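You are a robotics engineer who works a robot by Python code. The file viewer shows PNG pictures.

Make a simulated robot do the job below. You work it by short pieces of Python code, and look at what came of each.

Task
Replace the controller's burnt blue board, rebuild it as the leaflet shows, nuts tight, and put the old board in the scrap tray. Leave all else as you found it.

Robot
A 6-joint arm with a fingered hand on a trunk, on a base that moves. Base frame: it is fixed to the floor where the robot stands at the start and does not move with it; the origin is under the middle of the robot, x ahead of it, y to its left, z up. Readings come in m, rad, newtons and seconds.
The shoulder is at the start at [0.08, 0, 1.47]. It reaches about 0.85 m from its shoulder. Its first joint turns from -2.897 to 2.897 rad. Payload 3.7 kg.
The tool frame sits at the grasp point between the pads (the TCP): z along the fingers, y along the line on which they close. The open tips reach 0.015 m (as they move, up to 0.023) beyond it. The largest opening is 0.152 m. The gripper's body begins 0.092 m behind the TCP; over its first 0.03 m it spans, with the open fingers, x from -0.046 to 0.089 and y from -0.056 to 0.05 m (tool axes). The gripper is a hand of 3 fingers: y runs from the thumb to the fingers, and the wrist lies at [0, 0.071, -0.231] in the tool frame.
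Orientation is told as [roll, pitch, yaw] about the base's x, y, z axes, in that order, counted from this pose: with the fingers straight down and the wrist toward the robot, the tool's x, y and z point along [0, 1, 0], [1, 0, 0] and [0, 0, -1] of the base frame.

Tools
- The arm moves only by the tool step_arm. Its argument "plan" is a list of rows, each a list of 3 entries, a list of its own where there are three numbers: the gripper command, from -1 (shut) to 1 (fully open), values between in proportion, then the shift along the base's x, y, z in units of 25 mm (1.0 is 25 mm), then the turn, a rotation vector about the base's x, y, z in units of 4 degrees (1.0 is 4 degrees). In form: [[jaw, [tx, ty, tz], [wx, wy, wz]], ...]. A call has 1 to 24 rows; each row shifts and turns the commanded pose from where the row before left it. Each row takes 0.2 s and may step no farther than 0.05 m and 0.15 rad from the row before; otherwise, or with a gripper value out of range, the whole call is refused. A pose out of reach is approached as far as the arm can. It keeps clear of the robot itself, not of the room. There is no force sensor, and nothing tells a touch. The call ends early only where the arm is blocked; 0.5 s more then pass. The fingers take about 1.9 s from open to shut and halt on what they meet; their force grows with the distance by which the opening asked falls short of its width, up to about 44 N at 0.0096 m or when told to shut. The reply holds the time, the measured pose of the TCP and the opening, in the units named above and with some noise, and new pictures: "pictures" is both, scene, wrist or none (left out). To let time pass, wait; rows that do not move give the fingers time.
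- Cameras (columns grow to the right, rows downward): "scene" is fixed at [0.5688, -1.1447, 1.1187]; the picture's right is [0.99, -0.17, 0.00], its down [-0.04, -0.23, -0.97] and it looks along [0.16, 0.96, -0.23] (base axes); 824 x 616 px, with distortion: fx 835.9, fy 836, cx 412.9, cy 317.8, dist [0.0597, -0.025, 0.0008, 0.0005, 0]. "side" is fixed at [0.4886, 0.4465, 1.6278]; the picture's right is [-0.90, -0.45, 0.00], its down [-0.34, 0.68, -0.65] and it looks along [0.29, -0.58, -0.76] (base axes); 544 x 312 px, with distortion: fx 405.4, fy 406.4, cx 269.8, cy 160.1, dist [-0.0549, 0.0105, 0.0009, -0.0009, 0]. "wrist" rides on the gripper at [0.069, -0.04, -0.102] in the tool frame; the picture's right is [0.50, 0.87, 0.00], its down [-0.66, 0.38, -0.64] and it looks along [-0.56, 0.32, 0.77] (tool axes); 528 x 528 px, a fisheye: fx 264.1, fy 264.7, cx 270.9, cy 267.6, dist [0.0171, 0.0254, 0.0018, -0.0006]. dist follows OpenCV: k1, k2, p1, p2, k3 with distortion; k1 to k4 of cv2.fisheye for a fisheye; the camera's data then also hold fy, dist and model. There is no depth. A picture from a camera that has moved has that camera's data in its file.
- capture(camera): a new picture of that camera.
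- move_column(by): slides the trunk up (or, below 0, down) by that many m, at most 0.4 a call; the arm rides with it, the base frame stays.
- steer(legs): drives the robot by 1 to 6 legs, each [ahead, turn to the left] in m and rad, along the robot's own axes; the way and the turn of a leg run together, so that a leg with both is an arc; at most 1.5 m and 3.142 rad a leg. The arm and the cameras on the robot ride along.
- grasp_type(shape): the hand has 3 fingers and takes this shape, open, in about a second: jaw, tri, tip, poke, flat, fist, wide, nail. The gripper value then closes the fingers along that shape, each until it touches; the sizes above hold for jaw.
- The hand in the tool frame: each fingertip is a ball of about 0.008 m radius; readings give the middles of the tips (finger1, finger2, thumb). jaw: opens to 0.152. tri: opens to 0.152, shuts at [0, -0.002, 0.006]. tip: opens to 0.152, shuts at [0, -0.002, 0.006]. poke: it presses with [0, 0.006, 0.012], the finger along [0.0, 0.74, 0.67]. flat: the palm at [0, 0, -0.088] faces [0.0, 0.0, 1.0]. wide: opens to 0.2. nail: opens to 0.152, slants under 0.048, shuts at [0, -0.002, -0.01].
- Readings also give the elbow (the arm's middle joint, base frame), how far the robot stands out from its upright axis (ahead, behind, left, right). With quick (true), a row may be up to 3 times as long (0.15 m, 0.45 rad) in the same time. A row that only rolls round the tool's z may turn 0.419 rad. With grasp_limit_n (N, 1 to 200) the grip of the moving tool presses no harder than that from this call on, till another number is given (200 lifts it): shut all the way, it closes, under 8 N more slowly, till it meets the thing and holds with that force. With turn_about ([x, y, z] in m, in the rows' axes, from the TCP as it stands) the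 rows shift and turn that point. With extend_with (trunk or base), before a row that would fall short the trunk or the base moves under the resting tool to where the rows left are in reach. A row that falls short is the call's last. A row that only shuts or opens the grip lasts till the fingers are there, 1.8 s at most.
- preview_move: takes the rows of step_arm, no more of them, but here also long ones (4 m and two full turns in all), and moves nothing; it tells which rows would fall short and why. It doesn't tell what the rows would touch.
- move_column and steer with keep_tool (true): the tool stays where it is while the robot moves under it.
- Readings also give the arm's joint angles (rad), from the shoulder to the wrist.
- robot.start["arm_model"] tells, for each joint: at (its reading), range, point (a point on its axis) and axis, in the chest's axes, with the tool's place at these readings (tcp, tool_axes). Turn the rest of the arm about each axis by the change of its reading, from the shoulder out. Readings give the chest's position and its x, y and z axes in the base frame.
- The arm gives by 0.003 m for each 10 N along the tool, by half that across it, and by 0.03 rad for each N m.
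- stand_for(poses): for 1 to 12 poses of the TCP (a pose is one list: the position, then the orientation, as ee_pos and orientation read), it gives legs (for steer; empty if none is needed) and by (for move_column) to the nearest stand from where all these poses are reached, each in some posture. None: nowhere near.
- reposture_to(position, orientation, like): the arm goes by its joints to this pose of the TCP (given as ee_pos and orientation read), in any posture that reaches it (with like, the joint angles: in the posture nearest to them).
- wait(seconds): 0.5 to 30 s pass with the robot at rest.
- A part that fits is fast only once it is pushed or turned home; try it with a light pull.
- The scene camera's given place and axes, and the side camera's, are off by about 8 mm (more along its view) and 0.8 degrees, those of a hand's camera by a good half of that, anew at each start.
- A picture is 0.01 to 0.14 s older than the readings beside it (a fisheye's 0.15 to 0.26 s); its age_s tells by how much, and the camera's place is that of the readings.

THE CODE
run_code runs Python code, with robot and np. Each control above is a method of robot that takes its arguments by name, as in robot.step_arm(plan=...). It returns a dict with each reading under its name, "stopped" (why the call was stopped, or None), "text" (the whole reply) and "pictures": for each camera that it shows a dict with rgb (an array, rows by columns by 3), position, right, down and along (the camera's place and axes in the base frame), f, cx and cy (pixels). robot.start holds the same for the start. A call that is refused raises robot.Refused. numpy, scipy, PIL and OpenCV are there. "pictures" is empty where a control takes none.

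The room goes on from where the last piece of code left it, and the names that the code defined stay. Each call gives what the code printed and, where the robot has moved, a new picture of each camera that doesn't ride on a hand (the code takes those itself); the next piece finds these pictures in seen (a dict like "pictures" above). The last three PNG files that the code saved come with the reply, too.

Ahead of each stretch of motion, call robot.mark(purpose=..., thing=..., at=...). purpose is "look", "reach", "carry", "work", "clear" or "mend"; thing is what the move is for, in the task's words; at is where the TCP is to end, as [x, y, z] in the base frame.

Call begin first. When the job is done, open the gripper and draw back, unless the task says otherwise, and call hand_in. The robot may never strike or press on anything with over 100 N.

Request:
begin()

```text
The code runs in /workdir/runs/start0.
clock: 0.0
ee_pos: [0.3287, -0.0275, 0.7985]
orientation: [0.001, 0.001, 0.001]
opening: 0.1517
shape: jaw
fingertips: [[0.073, 0.0419, 0.0058], [-0.0737, 0.042, 0.0064], [0.0, -0.084, 0.0057]]
joint angles: [0.08, 0.129, 0.0, 1.155, -0.058, -1.981, -0.086]
elbow: [0.1596, -0.0041, 1.1348]
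trunk travel left (down, up): [-0.83, 0.01]
robot x, y, heading: [0.0017, -0.0015, 0.004]
stands out: [0.452, 0.268, 0.304, 0.304]
chest position: [-0.0001, 0.0014, 1.4702]
chest axes: [[1.0, 0.0, 0.0], [0.0, 1.0, 0.0], [0.0, 0.0, 1.0]]
at 0 s; pictures: scene, side
```

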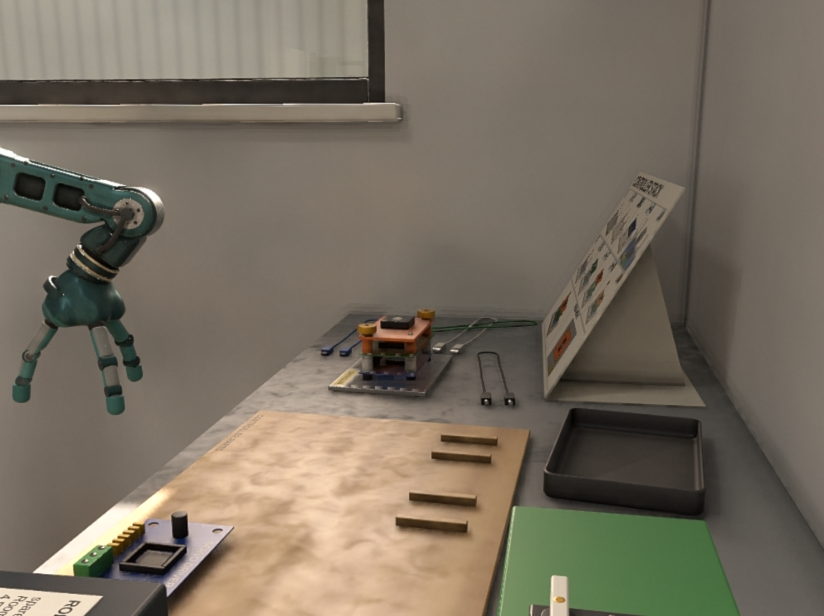

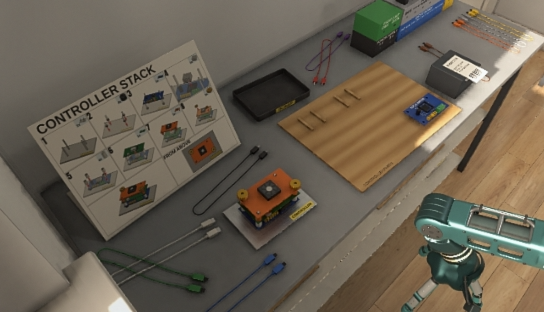

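```python
import numpy as np, cv2, json, os
from PIL import Image
print(robot.start.keys())
print({k:v for k,v in robot.start.items() if k not in('pictures','text')})
for c,p in robot.start['pictures'].items():
    print(c,{k:v for k,v in p.items() if k!='rgb'})
def save(a,name,box=None,s=1):
    im=Image.fromarray(np.asarray(a))
    if box: im=im.crop(box)
    if s!=1: im=im.resize((int(im.width*s),int(im.height*s)),Image.LANCZOS)
    im.save(name)
w=robot.capture(camera='wrist')
print(w.keys()); 
p=w['pictures']['wrist']; print({k:v for k,v in p.items() if k!='rgb'})
save(p['rgb'],'w.png',s=1.5)
save(robot.start['pictures']['side']['rgb'],'a.png',(20,30,260,250),5)
save(robot.start['pictures']['scene']['rgb'],'b.png',(300,280,560,420),5)
print(os.getcwd(), os.listdir('.'))
```

```text
dict_keys(['stopped', 'text', 'clock', 'ee_pos', 'orientation', 'opening', 'shape', 'fingertips', 'joint angles', 'elbow', 'trunk travel left (down, up)', 'robot x, y, heading', 'stands out', 'chest position', 'chest axes', 'pictures', 'arm_model'])
{'stopped': None, 'clock': 0.0, 'ee_pos': [0.3287, -0.0275, 0.7985], 'orientation': [0.001, 0.001, 0.001], 'opening': 0.1517, 'shape': 'jaw', 'fingertips': [[0.073, 0.0419, 0.0058], [-0.0737, 0.042, 0.0064], [0.0, -0.084, 0.0057]], 'joint angles': [0.08, 0.129, 0.0, 1.155, -0.058, -1.981, -0.086], 'elbow': [0.1596, -0.0041, 1.1348], 'trunk travel left (down, up)': [-0.83, 0.01], 'robot x, y, heading': [0.0017, -0.0015, 0.004], 'stands out': [0.452, 0.268, 0.304, 0.304], 'chest position': [-0.0001, 0.0014, 1.4702], 'chest axes': [[1.0, 0.0, 0.0], [0.0, 1.0, 0.0], [0.0, 0.0, 1.0]], 'arm_model': {'at': [0.08046, 0.1295, 0.0, 1.15593, -0.05707, -1.9806, -0.08535], 'range': [[-2.86234, 2.86234], [-1.15192, 2.16421], [0.0, 0.0], [0.03491, 2.56563],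 [-2.86234, 2.86234], [-2.00713, 0.95993], [-3.00197, 3.00197]], 'point': [[0.08, 0.0, 0.0983], [0.08, 0.0, 0.0001], [0.0932, -0.0011, -0.1015], [0.1586, -0.0063, -0.3339], [0.2288, -0.012, -0.3911], [0.399, -0.0257, -0.4412], [0.3541, -0.0258, -0.4948]], 'axis': [[0.0, 0.0, -1.0], [-0.0804, -0.9968, 0.0], [0.0, 0.0, 0.0], [-0.0804, -0.9968, 0.0], [0.9564, -0.0771, -0.2816], [-0.0642, -0.9964, 0.0547], [-0.6423, -0.0007, -0.7665]], 'slides': [False, False, False, False, False, False, False], 'tcp': [0.3285, -0.0258, -0.6718], 'tool_axes': [[-0.001, 1.0, 0.0], [1.0, 0.001, 0.0006], [0.0006, 0.0, -1.0]]}}
scene {'position': array([ 0.5688, -1.1447,  1.1187]), 'right': array([ 0.986 , -0.1665,  0.    ]), 'down': array([-0.0383, -0.2269, -0.9732]), 'along': array([ 0.162 ,  0.9596, -0.2301]), 'f': 835.9, 'cx': 412.9, 'cy': 317.8, 'fy': 836.0, 'dist': array([ 0.0597, -0.025 ,  0.0008,  0.0005,  0.    ]), 'model': 'radial', 'age_s': 0.101}
wrist {'position': array([0.2883, 0.0452, 0.8998]), 'right': array([ 8.655e-01,  5.009e-01, -2.000e-04]), 'down': array([ 0.3836, -0.6627,  0.6432]), 'along': array([ 0.322 , -0.5568, -0.7657]), 'f': 264.1, 'cx': 270.9, 'cy': 267.6, 'fy': 264.7, 'dist': array([ 0.0171,  0.0254,  0.0018, -0.0006]), 'model': 'fisheye', 'age_s': 0.192}
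side {'position': array([0.4886, 0.4465, 1.6278]), 'right': array([-0.8951, -0.4459,  0.    ]), 'down': array([-0.3403,  0.6832, -0.6461]), 'along': array([ 0.2881, -0.5783, -0.7633]), 'f': 405.4, 'cx': 269.8, 'cy': 160.1, 'fy': 406.4, 'dist': array([-0.0549,  0.0105,  0.0009, -0.0009,  0.    ]), 'model': 'radial', 'age_s': 0.081}
dict_keys(['stopped', 'text', 'taken', 'pictures'])
{'position': array([0.2883, 0.0452, 0.8998]), 'right': array([ 8.655e-01,  5.009e-01, -2.000e-04]), 'down': array([ 0.3836, -0.6627,  0.6432]), 'along': array([ 0.322 , -0.5568, -0.7657]), 'f': 264.1, 'cx': 270.9, 'cy': 267.6, 'fy': 264.7, 'dist': array([ 0.0171,  0.0254,  0.0018, -0.0006]), 'model': 'fisheye', 'age_s': 0.192}
/workdir/runs/start0 ['now.json', '.link', '.new', 'a.png', '.mark', 'w.png', '.shown', 'printed.txt', 'pics', 'b.png']
at 0 s; pictures: w.png, a.png, b.png
```

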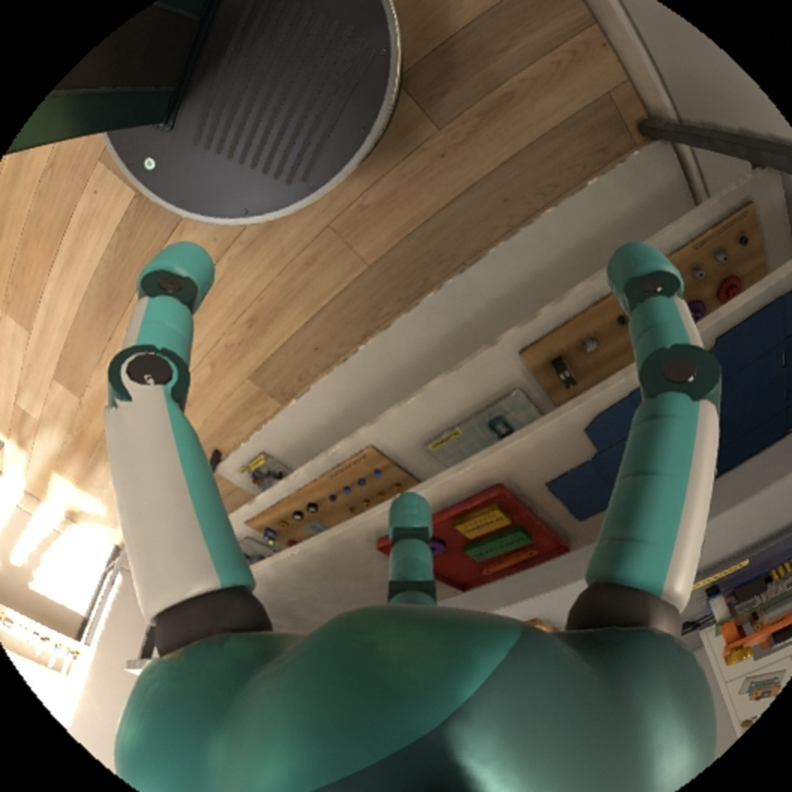

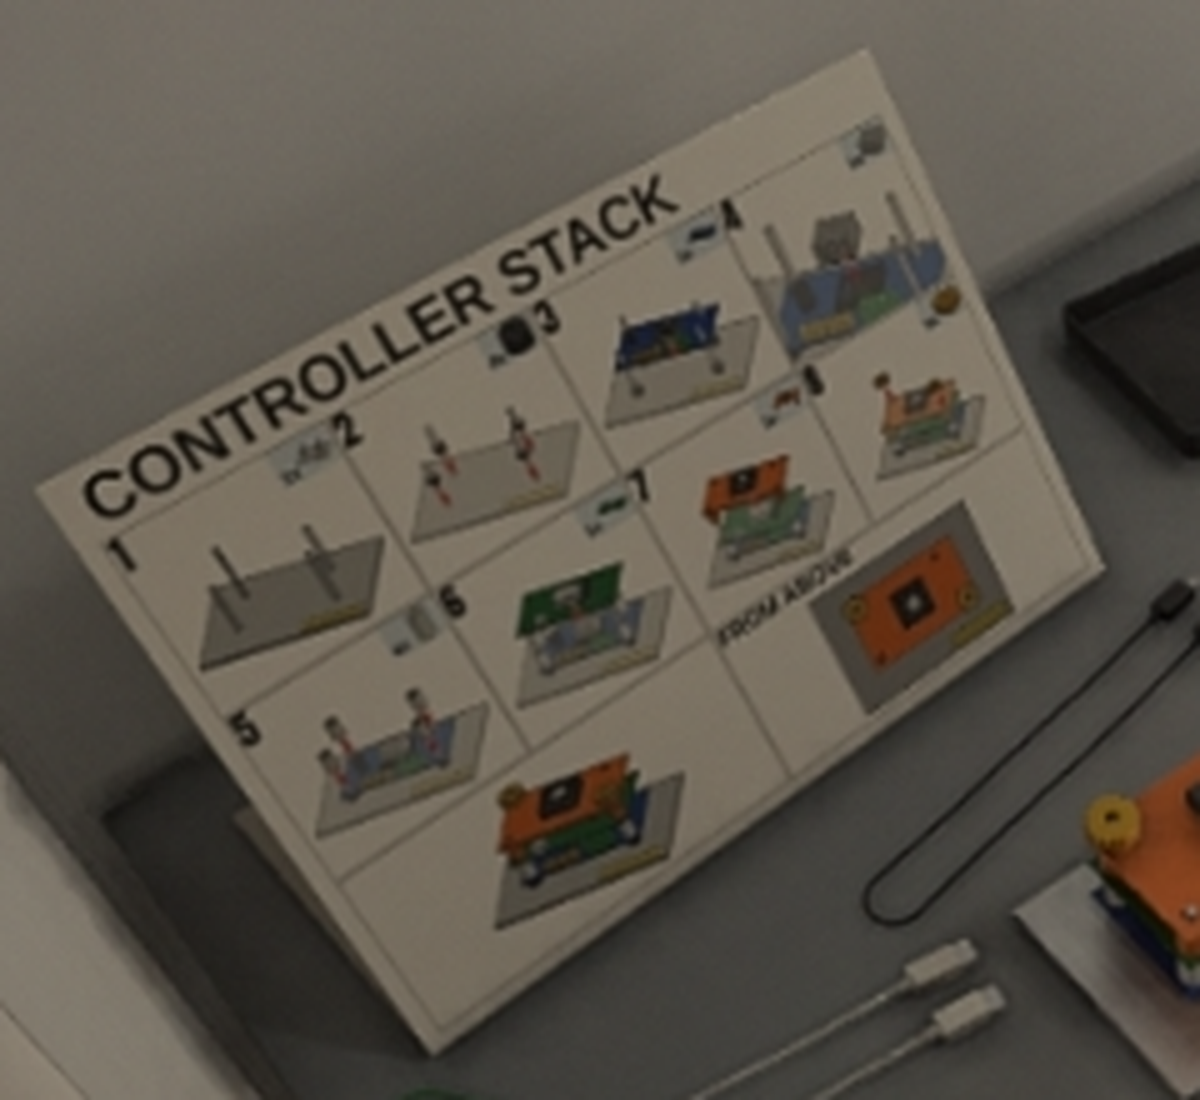

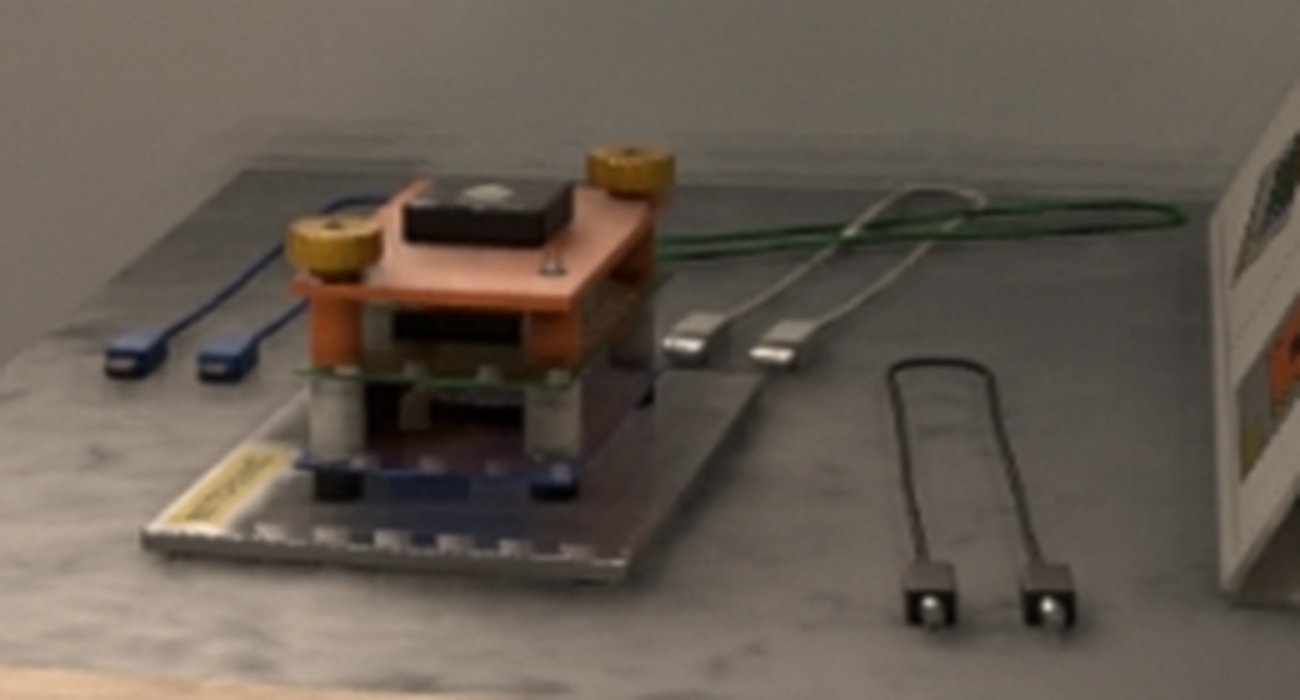

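```python
def cap(cam,n=1):
    ps=[robot.capture(camera=cam)['pictures'][cam] for _ in range(n)]
    p=dict(ps[-1]); p['rgb']=np.clip(np.mean([q['rgb'].astype(np.float32) for q in ps],0)+.5,0,255).astype(np.uint8)
    return p
S0=cap('side',12); C0=cap('scene',12)
def enh(a,g=0.7,k=1.15): return np.clip(255*k*(a/255.)**g,0,255).astype(np.uint8)
save(enh(S0['rgb']),'a.png',(200,140,340,270),8)
save(enh(S0['rgb']),'b.png',(220,40,500,210),5)
save(enh(C0['rgb']),'c.png',(40,400,560,616),3)
print(robot.capture(camera='side')['text'])
```

```text
taken
at 0 s; pictures: a.png, b.png, c.png
```

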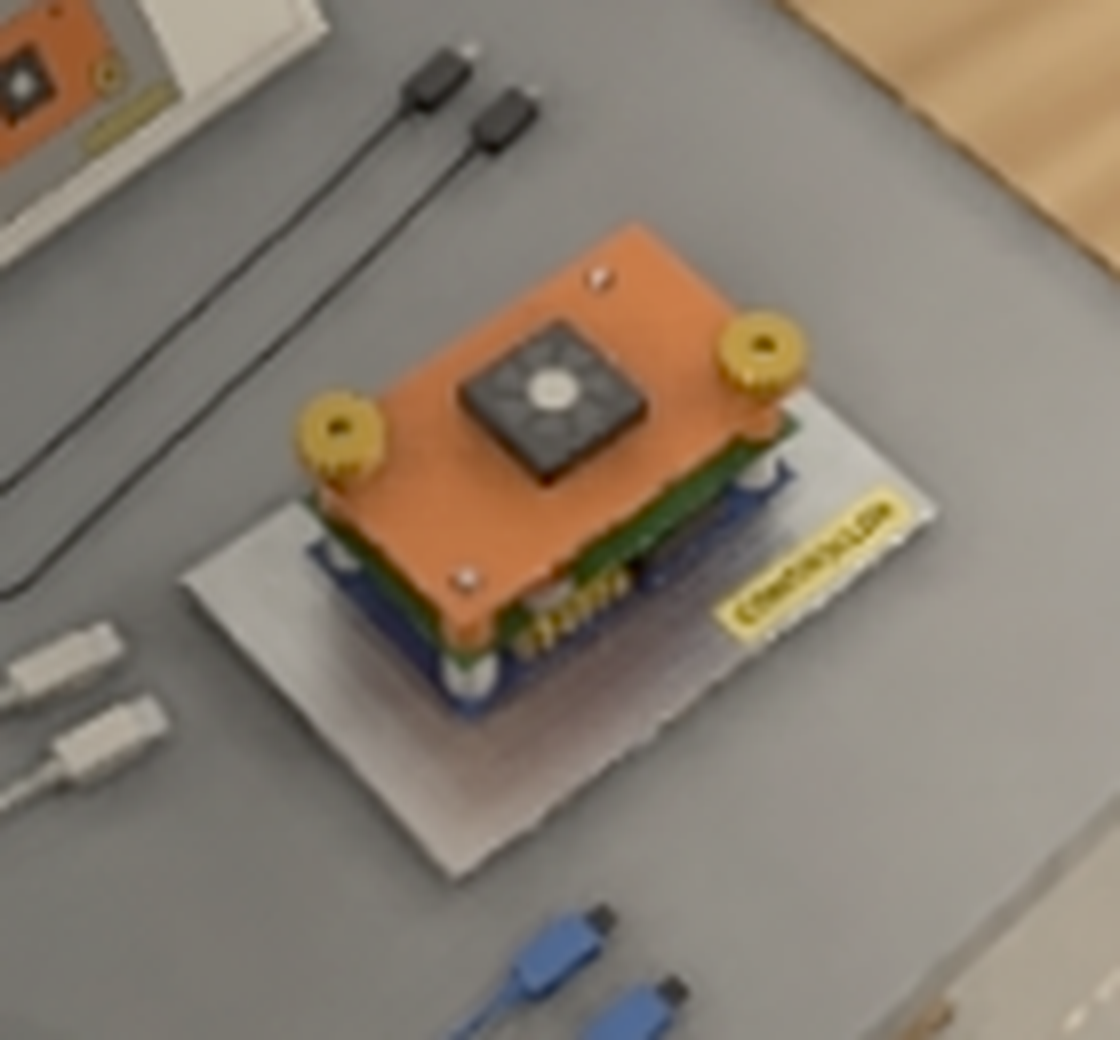

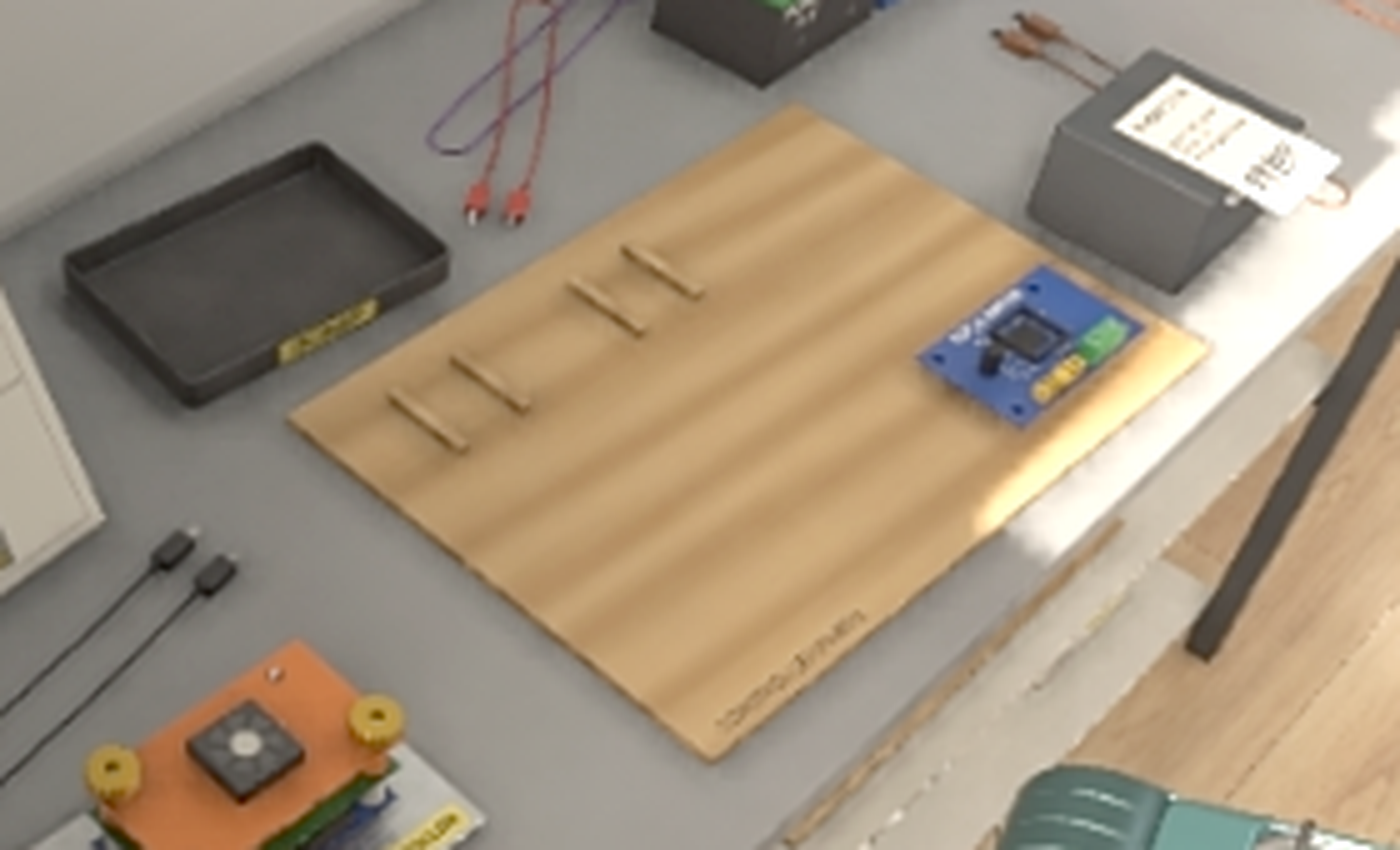

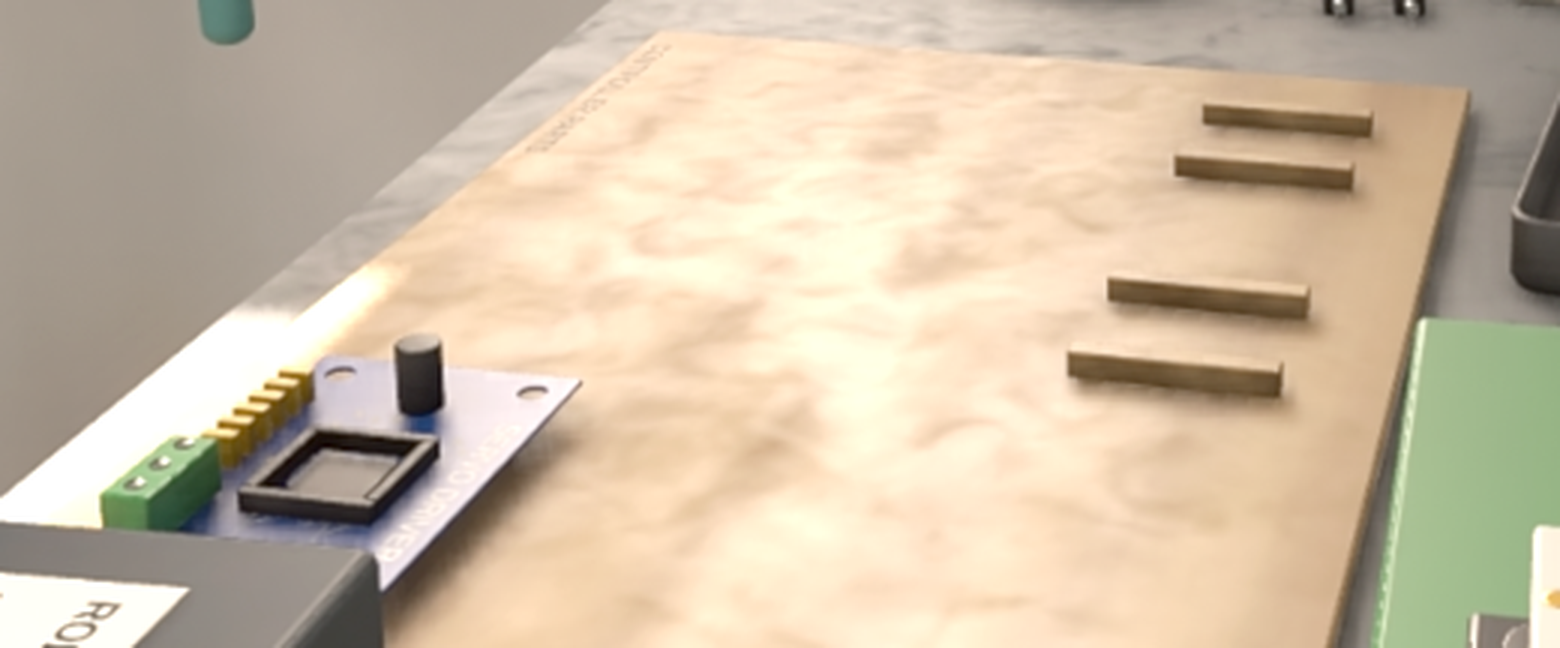

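```python
from scipy.spatial.transform import Rotation as Rot
from scipy.optimize import least_squares
np.set_printoptions(precision=4,suppress=True,linewidth=160)
def Kof(p): return np.array([[p['f'],0,p['cx']],[0,p['fy'],p['cy']],[0,0,1.]])
def Rof(p):
    R=np.array([p['right'],p['down'],p['along']],float).T
    u,s,v=np.linalg.svd(R); return u@v
def proj(p,X):
    X=np.atleast_2d(np.array(X,float)); c=(X-p['position'])@Rof(p)
    d=np.array(p['dist'],float)
    if p['model']=='fisheye':
        r=np.hypot(c[:,0],c[:,1]); th=np.arctan2(r,c[:,2])
        td=th*(1+d[0]*th**2+d[1]*th**4+d[2]*th**6+d[3]*th**8)
        s=td/np.maximum(r,1e-12); x=c[:,0]*s; y=c[:,1]*s
    else:
        a=c[:,0]/c[:,2]; b=c[:,1]/c[:,2]; r2=a*a+b*b
        k=1+d[0]*r2+d[1]*r2**2+d[4]*r2**3
        x=a*k+2*d[2]*a*b+d[3]*(r2+2*a*a); y=b*k+d[2]*(r2+2*b*b)+2*d[3]*a*b
    return np.stack([p['f']*x+p['cx'],p['fy']*y+p['cy']],1)
def ray(p,uv):
    uv=np.atleast_2d(np.array(uv,float)); d=np.array(p['dist'],float)
    if p['model']=='fisheye':
        x=(uv[:,0]-p['cx'])/p['f']; y=(uv[:,1]-p['cy'])/p['fy']; td=np.hypot(x,y); th=td.copy()
        for _ in range(20):
            f=th*(1+d[0]*th**2+d[1]*th**4+d[2]*th**6+d[3]*th**8)-td
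            th-=f/(1+3*d[0]*th**2+5*d[1]*th**4+7*d[2]*th**6+9*d[3]*th**8)
        s=np.sin(th)/np.maximum(td,1e-12); c=np.stack([x*s,y*s,np.cos(th)],1)
    else:
        n=cv2.undistortPoints(uv.reshape(-1,1,2),Kof(p),d).reshape(-1,2); c=np.c_[n,np.ones(len(n))]
        c/=np.linalg.norm(c,axis=1,keepdims=True)
    return c@Rof(p).T
def onz(p,uv,z):
    r=ray(p,uv); t=(z-p['position'][2])/r[:,2]; return np.squeeze(p['position']+r*t[:,None])
def tri(obs):
    A=np.zeros((3,3)); b=np.zeros(3)
    for p,uv in obs:
        r=ray(p,uv)[0]; M=np.eye(3)-np.outer(r,r); A+=M; b+=M@p['position']
    X=np.linalg.solve(A,b)
    return X,[np.round(proj(p,X)[0]-uv,1) for p,uv in obs]
def Z(box,s): return lambda x,y: np.array([box[0]+(x+.5)/s-.5,box[1]+(y+.5)/s-.5])
sa=Z((200,140),8); sb=Z((220,40),5); ca=Z((300,280),5); cb=Z((40,400),3)
pairs={'nutA(near,right)':(sa(762,347),ca(335,226)),'nutB':(sa(340,428),ca(631,153)),'fan':(sa(551,389),ca(489,193)),
'stud far right':(sa(598,277),ca(553,266)),'cover corner':(sa(635,222),ca(573,296)),'base nr':(sa(937,513),ca(143,537)),
'mat nl':(sb(712,762),cb(660,32)),'mat fl':(sb(289,415),cb(1468,90)),'newb fl':(sb(917,357),cb(582,380)),'hole fl':(sb(938,357),cb(532,392)),'hole nl':(sb(1018,409),cb(340,373)),
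'rail1 far':(sb(391,390),cb(1371,112)),'rail1 near':(sb(465,443),cb(1203,104)),'rail4 far':(sb(625,246),cb(1282,364)),'rail4near':(sb(702,289),cb(1068,348))}
for k,(a,b) in pairs.items(): print(k,*tri([(S0,a),(C0,b)]))
```

```text
nutA(near,right) [ 0.689  -0.0963  0.8615] [array([1.5, 1. ]), array([ 3.1, -1. ])]
nutB [ 0.7842 -0.0145  0.8605] [array([2.2, 1.8]), array([ 4.3, -1.9])]
fan [ 0.7369 -0.0553  0.8597] [array([2. , 1.4]), array([ 4. , -1.5])]
stud far right [ 0.746  -0.1048  0.8513] [array([1.8, 1.3]), array([ 3.9, -1.6])]
cover corner [ 0.7464 -0.1306  0.8497] [array([1.6, 1.2]), array([ 3.6, -1.5])]
base nr [ 0.6351 -0.1161  0.7857] [array([1.1, 0.6]), array([ 2.3, -0.5])]
mat nl [ 0.5471 -0.1995  0.7881] [array([0.1, 0. ]), array([ 0.3, -0. ])]
mat fl [ 0.8411 -0.3205  0.7938] [array([1.5, 1.4]), array([ 4.8, -2.5])]
newb fl [ 0.5295 -0.5237  0.807 ] [array([-0.4, -0.1]), array([-1.5,  0.1])]
hole fl [ 0.5176 -0.5289  0.8074] [array([-0.2, -0.1]), array([-0.9,  0.1])]
hole nl [ 0.4658 -0.507   0.8066] [array([-0.7, -0.1]), array([-2.6,  0. ])]
rail1 far [ 0.7938 -0.3585  0.8025] [array([1.3, 1.1]), array([ 4.5, -2.1])]
rail1 near [ 0.7389 -0.3395  0.8012] [array([1.4, 1. ]), array([ 4.5, -1.7])]
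rail4 far [ 0.7169 -0.5419  0.8054] [array([0.6, 0.4]), array([ 2.7, -1. ])]
rail4near [ 0.6611 -0.5247  0.8059] [array([0.5, 0.3]), array([ 2.2, -0.7])]
at 0 s; pictures: none, as the robot has not moved
```

```python
W0=cap('wrist',4)
ww=Z((0,0),1.5)
print('base rim',onz(W0,[ww(105,135),ww(150,200),ww(230,223),ww(330,195),ww(385,130),ww(402,60)],0.2))
print('base rim',onz(W0,[ww(105,135),ww(150,200),ww(230,223),ww(330,195),ww(385,130),ww(402,60)],0.3))
print('table edge side',onz(S0,[sb(770,848),sb(1045,562),sb(1399,245),sa(865,1039),sa(1119,790)],0.785))
print('table edge scene',onz(C0,[cb(0,497),cb(610,2),ca(0,372),ca(243,170)],0.785))
print('tray',onz(S0,[sb(65,258),sb(315,143),sb(447,253),sb(192,378)],0.81))
print('mat',onz(S0,[sb(289,415),sb(796,101),sb(1212,346),sb(712,762)],0.79))
print('newb',onz(S0,[sb(917,357),sb(1041,265),sb(1145,326),sb(1019,429)],0.806))
print('cover',onz(S0,[sa(635,222),sa(462,622),sa(305,482),sa(795,372)],0.85))
print('plate',onz(S0,[sa(180,578),sa(455,879),sa(937,513)],0.789))
sl=Z((20,30),5)
print('leaflet', tri([(S0,sl(865,48)),(C0,(685,186))]), tri([(S0,sl(1105,567)),(C0,(546,398))]), tri([(S0,sl(35,488)),(C0,(638,172))]),onz(S0,sl(432,1055),0.785))
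print('box',onz(S0,[sb(1057,125),sb(1155,50),sb(1200,205)],0.85), onz(S0,[sb(1030,213),sb(1175,290)],0.785))
AM=robot.start['arm_model']
idx=[0,1,3,4,5,6]
q0=np.array(AM['at'])[idx]; PT=np.array(AM['point'])[idx]; AX=np.array(AM['axis'])[idx]; AX/=np.linalg.norm(AX,axis=1,keepdims=True)
RNG=np.array(AM['range'])[idx]
R00=np.array([[0,1,0],[1,0,0],[0,0,-1.]]).T
def fk(q,allp=False):
    R=np.eye(3); t=np.zeros(3); P=[]
    for i in range(6):
        P.append(R@PT[i]+t)
        Ri=Rot.from_rotvec(AX[i]*(q[i]-q0[i])).as_matrix()
        t=t+R@(PT[i]-Ri@PT[i]); R=R@Ri
    out=(R@np.array(AM['tcp'])+t, R@np.array(AM['tool_axes']).T)
    return out+(np.array(P),) if allp else out
def Rtool(o): return Rot.from_euler('xyz',o).as_matrix()@R00
def ik(p,R,qi):
    def f(q):
        a,b=fk(q); return np.r_[(a-p)*5,Rot.from_matrix(b@R.T).as_rotvec()]
    r=least_squares(f,np.clip(qi,RNG[:,0]+1e-3,RNG[:,1]-1e-3),bounds=(RNG[:,0],RNG[:,1]),max_nfev=60)
    return r.x,np.linalg.norm(r.fun)
print(fk(q0))
```

```text
base rim [[-0.2197 -0.1877  0.2   ]
 [-0.0876 -0.2763  0.2   ]
 [ 0.0864 -0.2555  0.2   ]
 [ 0.2364 -0.1286  0.2   ]
 [ 0.266   0.0138  0.2   ]
 [ 0.2324  0.1274  0.2   ]]
base rim [[-0.1471 -0.1544  0.3   ]
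 [-0.0339 -0.2304  0.3   ]
 [ 0.1152 -0.2126  0.3   ]
 [ 0.2438 -0.1038  0.3   ]
 [ 0.2692  0.0183  0.3   ]
 [ 0.2404  0.1156  0.3   ]]
table edge side [[ 0.5051 -0.1645  0.785 ]
 [ 0.4223 -0.4168  0.785 ]
 [ 0.2694 -0.8027  0.785 ]
 [ 0.5894  0.055   0.785 ]
 [ 0.5532 -0.0501  0.785 ]]
table edge scene [[ 0.3849 -0.5169  0.785 ]
 [ 0.5262 -0.1503  0.785 ]
 [ 0.6017  0.0474  0.785 ]
 [ 0.6961  0.2979  0.785 ]]
tray [[ 1.0245 -0.3712  0.81  ]
 [ 0.9354 -0.5448  0.81  ]
 [ 0.8148 -0.4811  0.81  ]
 [ 0.9045 -0.3111  0.81  ]]
mat [[ 0.8491 -0.3272  0.79  ]
 [ 0.6695 -0.7625  0.79  ]
 [ 0.3669 -0.6376  0.79  ]
 [ 0.5472 -0.198   0.79  ]]
newb [[ 0.5284 -0.5249  0.806 ]
 [ 0.4792 -0.6441  0.806 ]
 [ 0.4095 -0.6163  0.806 ]
 [ 0.4597 -0.4918  0.806 ]]
cover [[ 0.7515 -0.132   0.85  ]
 [ 0.7324  0.0201  0.85  ]
 [ 0.7952 -0.0017  0.85  ]
 [ 0.6838 -0.1014  0.85  ]]
plate [[ 0.836   0.0113  0.789 ]
 [ 0.7134  0.0639  0.789 ]
 [ 0.6376 -0.1142  0.789 ]]
leaflet (array([ 1.0411, -0.2447,  1.0529]), [array([1.9, 4.1]), array([ 6.5, -7.6])]) (array([ 0.8994, -0.2054,  0.7888]), [array([1.7, 1.7]), array([ 4.8, -2.7])]) (array([1.1704, 0.1596, 1.0472]), [array([4.6, 6.8]), array([ 6.6, -7.8])]) [1.0412 0.201  0.785 ]
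box [[ 0.4994 -0.7287  0.85  ]
 [ 0.4571 -0.8434  0.85  ]
 [ 0.4029 -0.6884  0.85  ]] [[ 0.4967 -0.7216  0.785 ]
 [ 0.3962 -0.6873  0.785 ]]
(array([ 0.3285, -0.0258, -0.6718]), array([[-0.001 ,  1.    ,  0.0006],
       [ 1.    ,  0.001 ,  0.    ],
       [ 0.    ,  0.0006, -1.    ]]))
at 0 s; pictures: none, as the robot has not moved
```

```python
import time
t0=time.time()
def yawrange(r,dz):
    p=np.array([0.08+r,0,dz]); out=[]
    for sg in (1,-1):
        ok=[]; q=np.array([0,0.3,1.0,0,-1.9,0.])
        for y in range(0,200,15):
            q,e=ik(p,Rtool([0,0,np.radians(sg*y)]),q)
            ok.append('#' if e<2e-3 else '.')
        out.append(''.join(ok)); break
    return out[0]
for dz in (-0.65,-0.6,-0.55,-0.5,-0.45,-0.4,-0.3):
    print(dz,' '.join(f"{r}:{yawrange(r,dz)}" for r in (0.3,0.35,0.4,0.45,0.5,0.55,0.6)))
print(time.time()-t0)
```

```text
-0.65 0.3:.###########.. 0.35:############.. 0.4:....#......... 0.45:.......#...... 0.5:.............. 0.55:.............. 0.6:..............
-0.6 0.3:....########.. 0.35:....########.. 0.4:############.. 0.45:.............. 0.5:.............. 0.55:...........#.. 0.6:..............
-0.55 0.3:......######.. 0.35:.....#######.. 0.4:....########.. 0.45:..#........... 0.5:.............. 0.55:.............. 0.6:..............
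-0.5 0.3:.......#####.. 0.35:.............. 0.4:.............. 0.45:.....#######.. 0.5:.............. 0.55:.............. 0.6:..............
-0.45 0.3:.......#####.. 0.35:.......#####.. 0.4:.............. 0.45:.............. 0.5:..#........... 0.55:.............. 0.6:..............
-0.4 0.3:.........###.. 0.35:........####.. 0.4:.............. 0.45:.............. 0.5:.............. 0.55:.............. 0.6:..............
-0.3 0.3:.............. 0.35:.............. 0.4:...........#.. 0.45:.............. 0.5:.............. 0.55:.............. 0.6:..............
25.015669584274292
at 0 s; pictures: none, as the robot has not moved
```

```python
pz,Rz_,Pz=fk(np.zeros(6),True)
def rot(a,t): return Rot.from_rotvec(np.array(a,float)*t).as_matrix()
# axes at zero
Rr=np.eye(3); AX0=[]
for i in range(6):
    AX0.append(Rr@AX[i]); Rr=Rr@rot(AX[i],-q0[i])
AX0=np.array(AX0); print(AX0,Pz,pz,Rz_)
WR=Rz_.T@(Pz[4]-pz); print(WR)
SH=np.array([0.08,0,0]); u_=Pz[2]-SH; v_=Pz[4]-Pz[2]; L1=np.linalg.norm(u_); L2=np.linalg.norm(v_); print(L1,L2)
```

```text
[[ 0.      0.     -1.    ]
 [-0.     -1.      0.    ]
 [-0.     -1.     -0.    ]
 [-0.0001  0.     -1.    ]
 [-0.     -1.     -0.0001]
 [-0.0001  0.0001 -1.    ]] [[ 0.08    0.      0.0983]
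 [ 0.08    0.      0.0001]
 [ 0.1151  0.     -0.3413]
 [ 0.08    0.     -0.425 ]
 [ 0.08    0.     -0.6029]
 [ 0.08   -0.     -0.6728]] [ 0.1741  0.     -0.825 ] [[ 0.0002  0.7661  0.6427]
 [ 1.     -0.0002 -0.    ]
 [ 0.0001  0.6427 -0.7661]]
[ 0.      0.0706 -0.2306]
0.3430821807947934 0.26397297057665625
at 0 s; pictures: none, as the robot has not moved
```

```python
def Rz(a): c,s=np.cos(a),np.sin(a); return np.array([[c,-s,0],[s,c,0],[0,0,1.]])
def Ry(a): c,s=np.cos(a),np.sin(a); return np.array([[c,0,s],[0,1,0],[-s,0,c]])
def Rx(a): c,s=np.cos(a),np.sin(a); return np.array([[1,0,0],[0,c,-s],[0,s,c]])
au=np.arctan2(u_[0],-u_[2]); av=np.arctan2(v_[0],-v_[2])
def wrap(a): return (a+np.pi)%(2*np.pi)-np.pi
def ika(p,R):
    "p,R in chest frame -> (q, margin) best non-flipped"
    w=p+R@WR-SH; q1=-np.arctan2(w[1],w[0]); r=np.hypot(w[0],w[1]); D=np.hypot(r,w[2])
    if D>L1+L2: return None,-(D-L1-L2)*10-0.01
    g=np.arccos(np.clip((D*D-L1*L1-L2*L2)/(2*L1*L2),-1,1)); a=np.arctan2(r,-w[2])
    a1=a-np.arctan2(L2*np.sin(g),L1+L2*np.cos(g)); q2=a1-au; q4=g+au-av
    M=(Rz(-q1)@Ry(-q2-q4)).T@R@Rz_.T
    b=np.arccos(np.clip(M[2,2],-1,1)); al=np.arctan2(M[1,2],M[0,2]); ga=np.arctan2(M[2,1],-M[2,0])
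    q=np.array([q1,q2,q4,-al,-b,-ga])
    m=min(np.min(q-RNG[:,0]),np.min(RNG[:,1]-q),(L1+L2-D)*10)
    return q,m
print(ika(*fk(q0)),q0)
def yr(r,dz):
    return ''.join('#' if ika(np.array([0.08+r,0,dz]),Rtool([0,0,np.radians(y)]))[1]>0.03 else '.' for y in range(0,181,15))
for dz in (-0.75,-0.7,-0.65,-0.6,-0.55,-0.5,-0.45,-0.4,-0.3):
    print(f"{dz:5}",' '.join(f"{r}:{yr(r,dz)}" for r in (0.25,0.3,0.35,0.4,0.45,0.5,0.55,0.6)))
```

```text
(array([ 0.0804,  0.1295,  1.1559, -0.0571, -1.9806, -0.0854]), np.float64(0.02652959319089576)) [ 0.0805  0.1295  1.1559 -0.0571 -1.9806 -0.0853]
-0.75 0.25:...#########. 0.3:......######. 0.35:.........###. 0.4:............. 0.45:............. 0.5:............. 0.55:............. 0.6:.............
 -0.7 0.25:############. 0.3:############. 0.35:.....#######. 0.4:........####. 0.45:............. 0.5:............. 0.55:............. 0.6:.............
-0.65 0.25:...#########. 0.3:..##########. 0.35:############. 0.4:.....#######. 0.45:........####. 0.5:...........#. 0.55:............. 0.6:.............
 -0.6 0.25:.....#######. 0.3:.....#######. 0.35:....########. 0.4:############. 0.45:.....#######. 0.5:........####. 0.55:............. 0.6:.............
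-0.55 0.25:......######. 0.3:......######. 0.35:.....#######. 0.4:.....#######. 0.45:..##########. 0.5:......######. 0.55:.........###. 0.6:.............
 -0.5 0.25:.......#####. 0.3:.......#####. 0.35:......######. 0.4:......######. 0.45:.....#######. 0.5:....########. 0.55:.......#####. 0.6:..........##.
-0.45 0.25:........####. 0.3:........####. 0.35:.......#####. 0.4:.......#####. 0.45:......######. 0.5:.....#######. 0.55:......######. 0.6:.........###.
 -0.4 0.25:.........#... 0.3:.........###. 0.35:........####. 0.4:........####. 0.45:.......#####. 0.5:......######. 0.55:.....#######. 0.6:........####.
 -0.3 0.25:............. 0.3:............. 0.35:............. 0.4:............. 0.45:.........###. 0.5:........####. 0.55:.......#####. 0.6:.......#####.
at 0 s; pictures: none, as the robot has not moved
```

```python
S0=cap('side',24)
src=np.float32([sl(35,488),sl(865,48),sl(1105,567),sl(432,1055)]); dst=np.float32([[0,0],[1500,0],[1500,1060],[0,1060]])
H=cv2.getPerspectiveTransform(src,dst)
a=cv2.warpPerspective(S0['rgb'].astype(np.float32),H,(1500,1060),flags=cv2.INTER_LANCZOS4)
a=a+1.0*(a-cv2.GaussianBlur(a,(0,0),7))
save(np.clip(a*1.9,0,255).astype(np.uint8),'a.png')
save(enh(S0['rgb']),'b.png',(280,100,544,312),5)
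N=np.array([np.cos(np.radians(-20.5)),np.sin(np.radians(-20.5)),0]); T=np.array([-N[1],N[0],0])
for z in (0,0.05,0.1,0.2,0.3):
    print(z,'wrist shelf edge',onz(W0,[ww(218,470),ww(400,305),ww(650,150)],z)@N,'side',onz(S0,[sb(1165,560),sb(1060,690)],z)@N, 'leg foot',onz(S0,sb(1198,655),z)@N,onz(W0,ww(645,127),z)@N)
```

```text
0 wrist shelf edge [0.6425 0.584  0.6116] side [0.6767 0.6576] leg foot 0.5828556437707085 0.5578203073552064
0.05 wrist shelf edge [0.6209 0.5657 0.5917] side [0.6651 0.6467] leg foot 0.5742070011906528 0.540949497795981
0.1 wrist shelf edge [0.5994 0.5473 0.5719] side [0.6536 0.6357] leg foot 0.565558358610597 0.5240786882367555
0.2 wrist shelf edge [0.5562 0.5107 0.5322] side [0.6305 0.6139] leg foot 0.5482610734504857 0.49033706911830466
0.3 wrist shelf edge [0.513  0.474  0.4924] side [0.6075 0.592 ] leg foot 0.5309637882903744 0.4565954499998537
at 0 s; pictures: a.png, b.png
```

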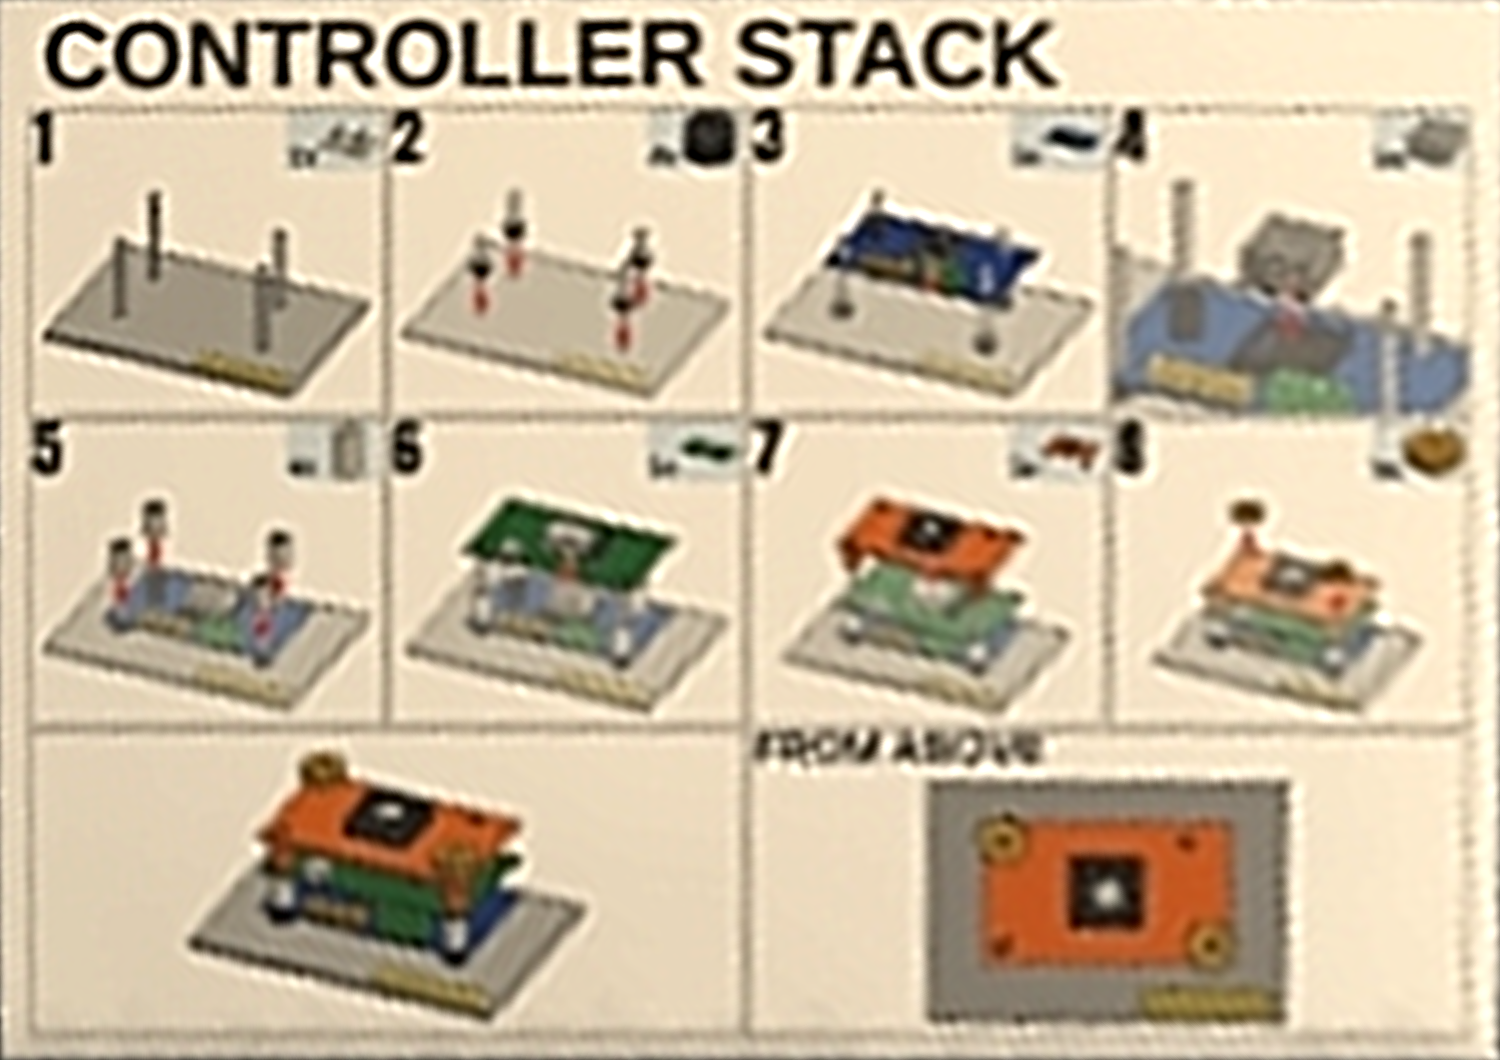

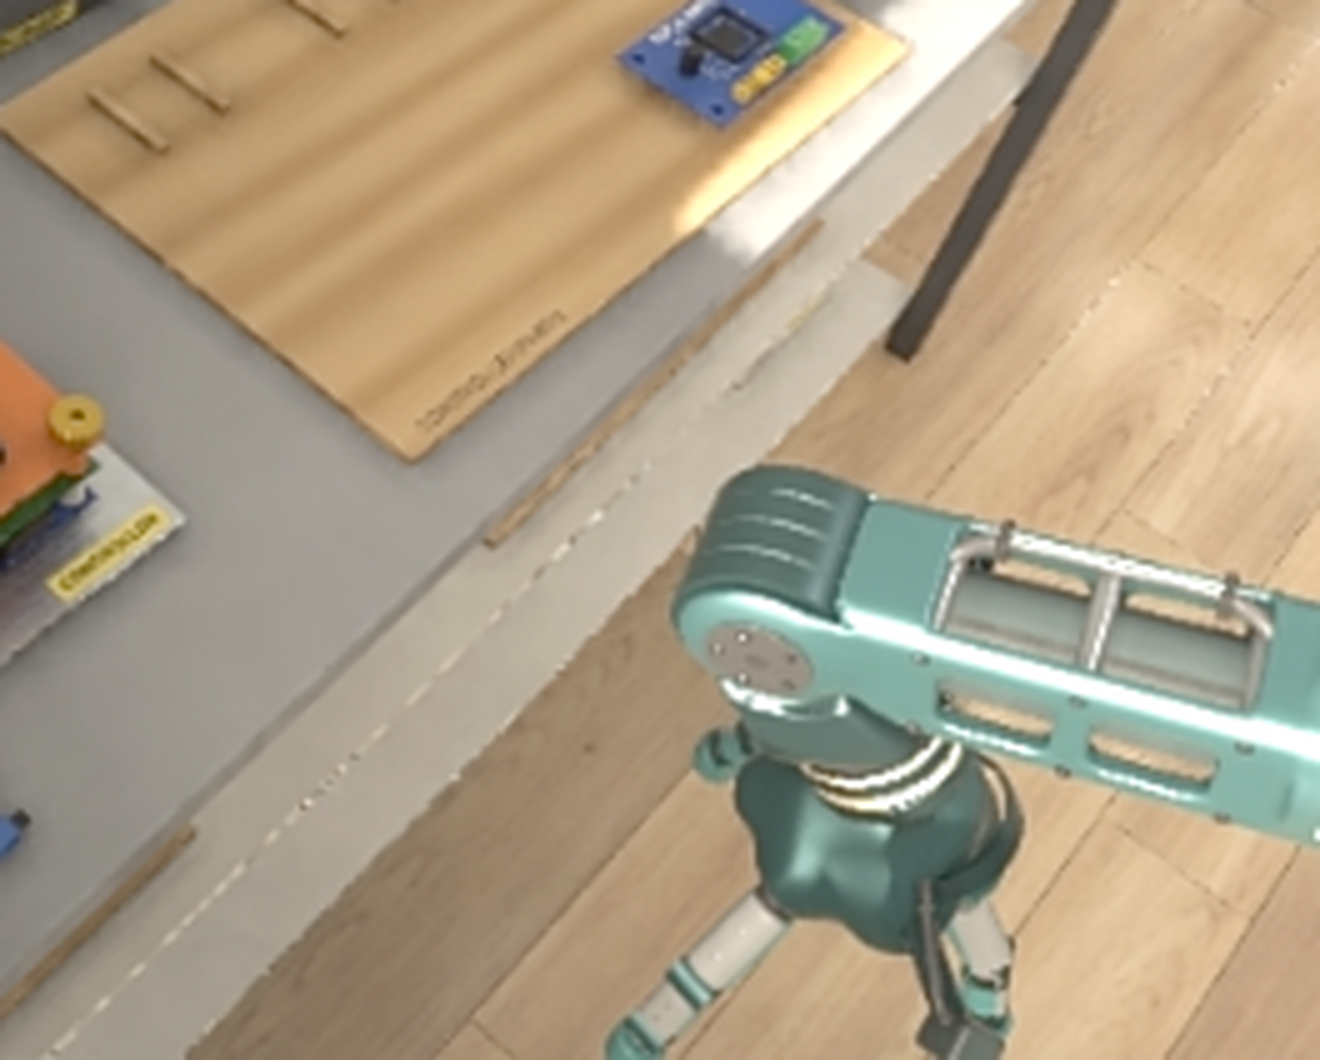

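```python
for dz in (-0.66,-0.64,-0.63,-0.62,-0.61,-0.60,-0.58,-0.56,-0.54):
    s=''
    for r in np.arange(0.30,0.48,0.01):
        m=min(ika(np.array([0.08+r,0,dz]),Rtool([0,0,np.radians(y)]))[1] for y in range(0,161,10))
        s+=f"{m:6.2f}"
    print(dz,s)
print('     ',''.join(f"{r:6.2f}" for r in np.arange(0.30,0.48,0.01)))
for y in range(-170,171,20):
    print(y,*ika(np.array([0.08+0.385,0,-0.615]),Rtool([0,0,np.radians(y)])))
```

```text
-0.66   0.05  0.07  0.10  0.13  0.13  0.06 -0.02 -0.09 -0.16 -0.24 -0.31 -0.38 -0.46 -0.54 -0.61 -0.69 -0.77 -0.84
-0.64  -0.05 -0.03 -0.01  0.01  0.05  0.08  0.13  0.06 -0.03 -0.10 -0.18 -0.25 -0.33 -0.41 -0.48 -0.56 -0.64 -0.72
-0.63  -0.10 -0.08 -0.06 -0.04 -0.01  0.02  0.06  0.11  0.05 -0.04 -0.11 -0.19 -0.27 -0.34 -0.42 -0.50 -0.58 -0.66
-0.62  -0.14 -0.12 -0.11 -0.08 -0.06 -0.03  0.00  0.04  0.10  0.04 -0.05 -0.13 -0.20 -0.28 -0.36 -0.44 -0.52 -0.60
-0.61  -0.18 -0.17 -0.15 -0.13 -0.11 -0.08 -0.05 -0.02  0.03  0.08  0.03 -0.06 -0.14 -0.22 -0.30 -0.38 -0.46 -0.54
-0.6  -0.23 -0.21 -0.19 -0.17 -0.15 -0.13 -0.10 -0.07 -0.03  0.01  0.08  0.01 -0.08 -0.16 -0.24 -0.32 -0.41 -0.49
-0.58  -0.30 -0.29 -0.28 -0.26 -0.24 -0.22 -0.19 -0.17 -0.14 -0.10 -0.06 -0.00  0.05 -0.04 -0.13 -0.21 -0.29 -0.38
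-0.56  -0.38 -0.37 -0.35 -0.34 -0.32 -0.30 -0.28 -0.25 -0.23 -0.20 -0.16 -0.12 -0.07  0.00 -0.02 -0.10 -0.19 -0.27
-0.54  -0.46 -0.44 -0.43 -0.41 -0.40 -0.38 -0.36 -0.34 -0.31 -0.28 -0.25 -0.22 -0.17 -0.12 -0.06  0.01 -0.08 -0.17
        0.30  0.31  0.32  0.33  0.34  0.35  0.36  0.37  0.38  0.39  0.40  0.41  0.42  0.43  0.44  0.45  0.46  0.47
-170 [ 0.039   0.0608  1.4684  0.1823 -0.8508  2.8559] 0.146085666326095
-150 [ 0.1087  0.0917  1.4303  0.4744 -0.9822  2.3522] 0.6497459714565816
-130 [ 0.158   0.1484  1.3571  0.6384 -1.1813  1.9599] 0.8258397370105199
-110 [ 0.1819  0.2231  1.254   0.6998 -1.3919  1.6386] 0.6152596326397339
-90 [ 0.1814  0.3081  1.1282  0.6843 -1.583   1.3455] 0.4240930099761746
-70 [ 0.1608  0.3959  0.9879  0.605  -1.7375  1.0543] 0.26965426370420653
-50 [ 0.125   0.4799  0.8443  0.471  -1.8442  0.7541] 0.16291048030635635
-30 [ 0.0789  0.551   0.7147  0.2964 -1.9001  0.4483] 0.10706472167972492
-10 [ 0.0269  0.5952  0.6305  0.1005 -1.9167  0.1474] 0.09039503158609197
10 [-0.027   0.5952  0.6306 -0.1007 -1.9168 -0.1478] 0.09036371026380285
30 [-0.079   0.5509  0.715  -0.2965 -1.9001 -0.4486] 0.1070130327949701
50 [-0.1251  0.4797  0.8446 -0.4711 -1.8442 -0.7545] 0.1628958264793232
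70 [-0.1609  0.3957  0.9882 -0.6051 -1.7374 -1.0547] 0.2697029686949721
90 [-0.1815  0.3079  1.1285 -0.6844 -1.5829 -1.3459] 0.4242100256497787
110 [-0.1819  0.223   1.2543 -0.6997 -1.3917 -1.639 ] 0.6154376072441936
130 [-0.158   0.1482  1.3573 -0.6383 -1.1811 -1.9604] 0.8260555699509127
150 [-0.1086  0.0916  1.4304 -0.4741 -0.982  -2.3528] 0.6491240510588292
170 [-0.0388  0.0608  1.4684 -0.1818 -0.8507 -2.8567] 0.14531415877672638
at 0 s; pictures: none, as the robot has not moved
```

```python
W0=cap('wrist',10)
def view(p,look,up,fov,size=1000,pos=None):
    "pinhole re-rendering of a picture; returns image and a camera dict"
    a=np.array(look,float); a/=np.linalg.norm(a); r=np.cross(a,up); r/=np.linalg.norm(r); d=np.cross(a,r)
    f=size/2/np.tan(np.radians(fov)/2); g=(np.arange(size)-(size-1)/2)/f
    X=a+g[None,:,None]*r+g[:,None,None]*d
    uv=proj(p,p['position']+X.reshape(-1,3)).reshape(size,size,2).astype(np.float32)
    im=cv2.remap(p['rgb'],uv[...,0],uv[...,1],cv2.INTER_CUBIC)
    return im,dict(position=p['position'],right=r,down=d,along=a,f=f,fy=f,cx=(size-1)/2,cy=(size-1)/2,dist=np.zeros(5),model='radial',rgb=im)
im,V=view(W0,[0.3,-0.4,-0.8],N,95,1300); save(enh(im),'a.png')
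```

```text
at 0 s; pictures: a.png
```

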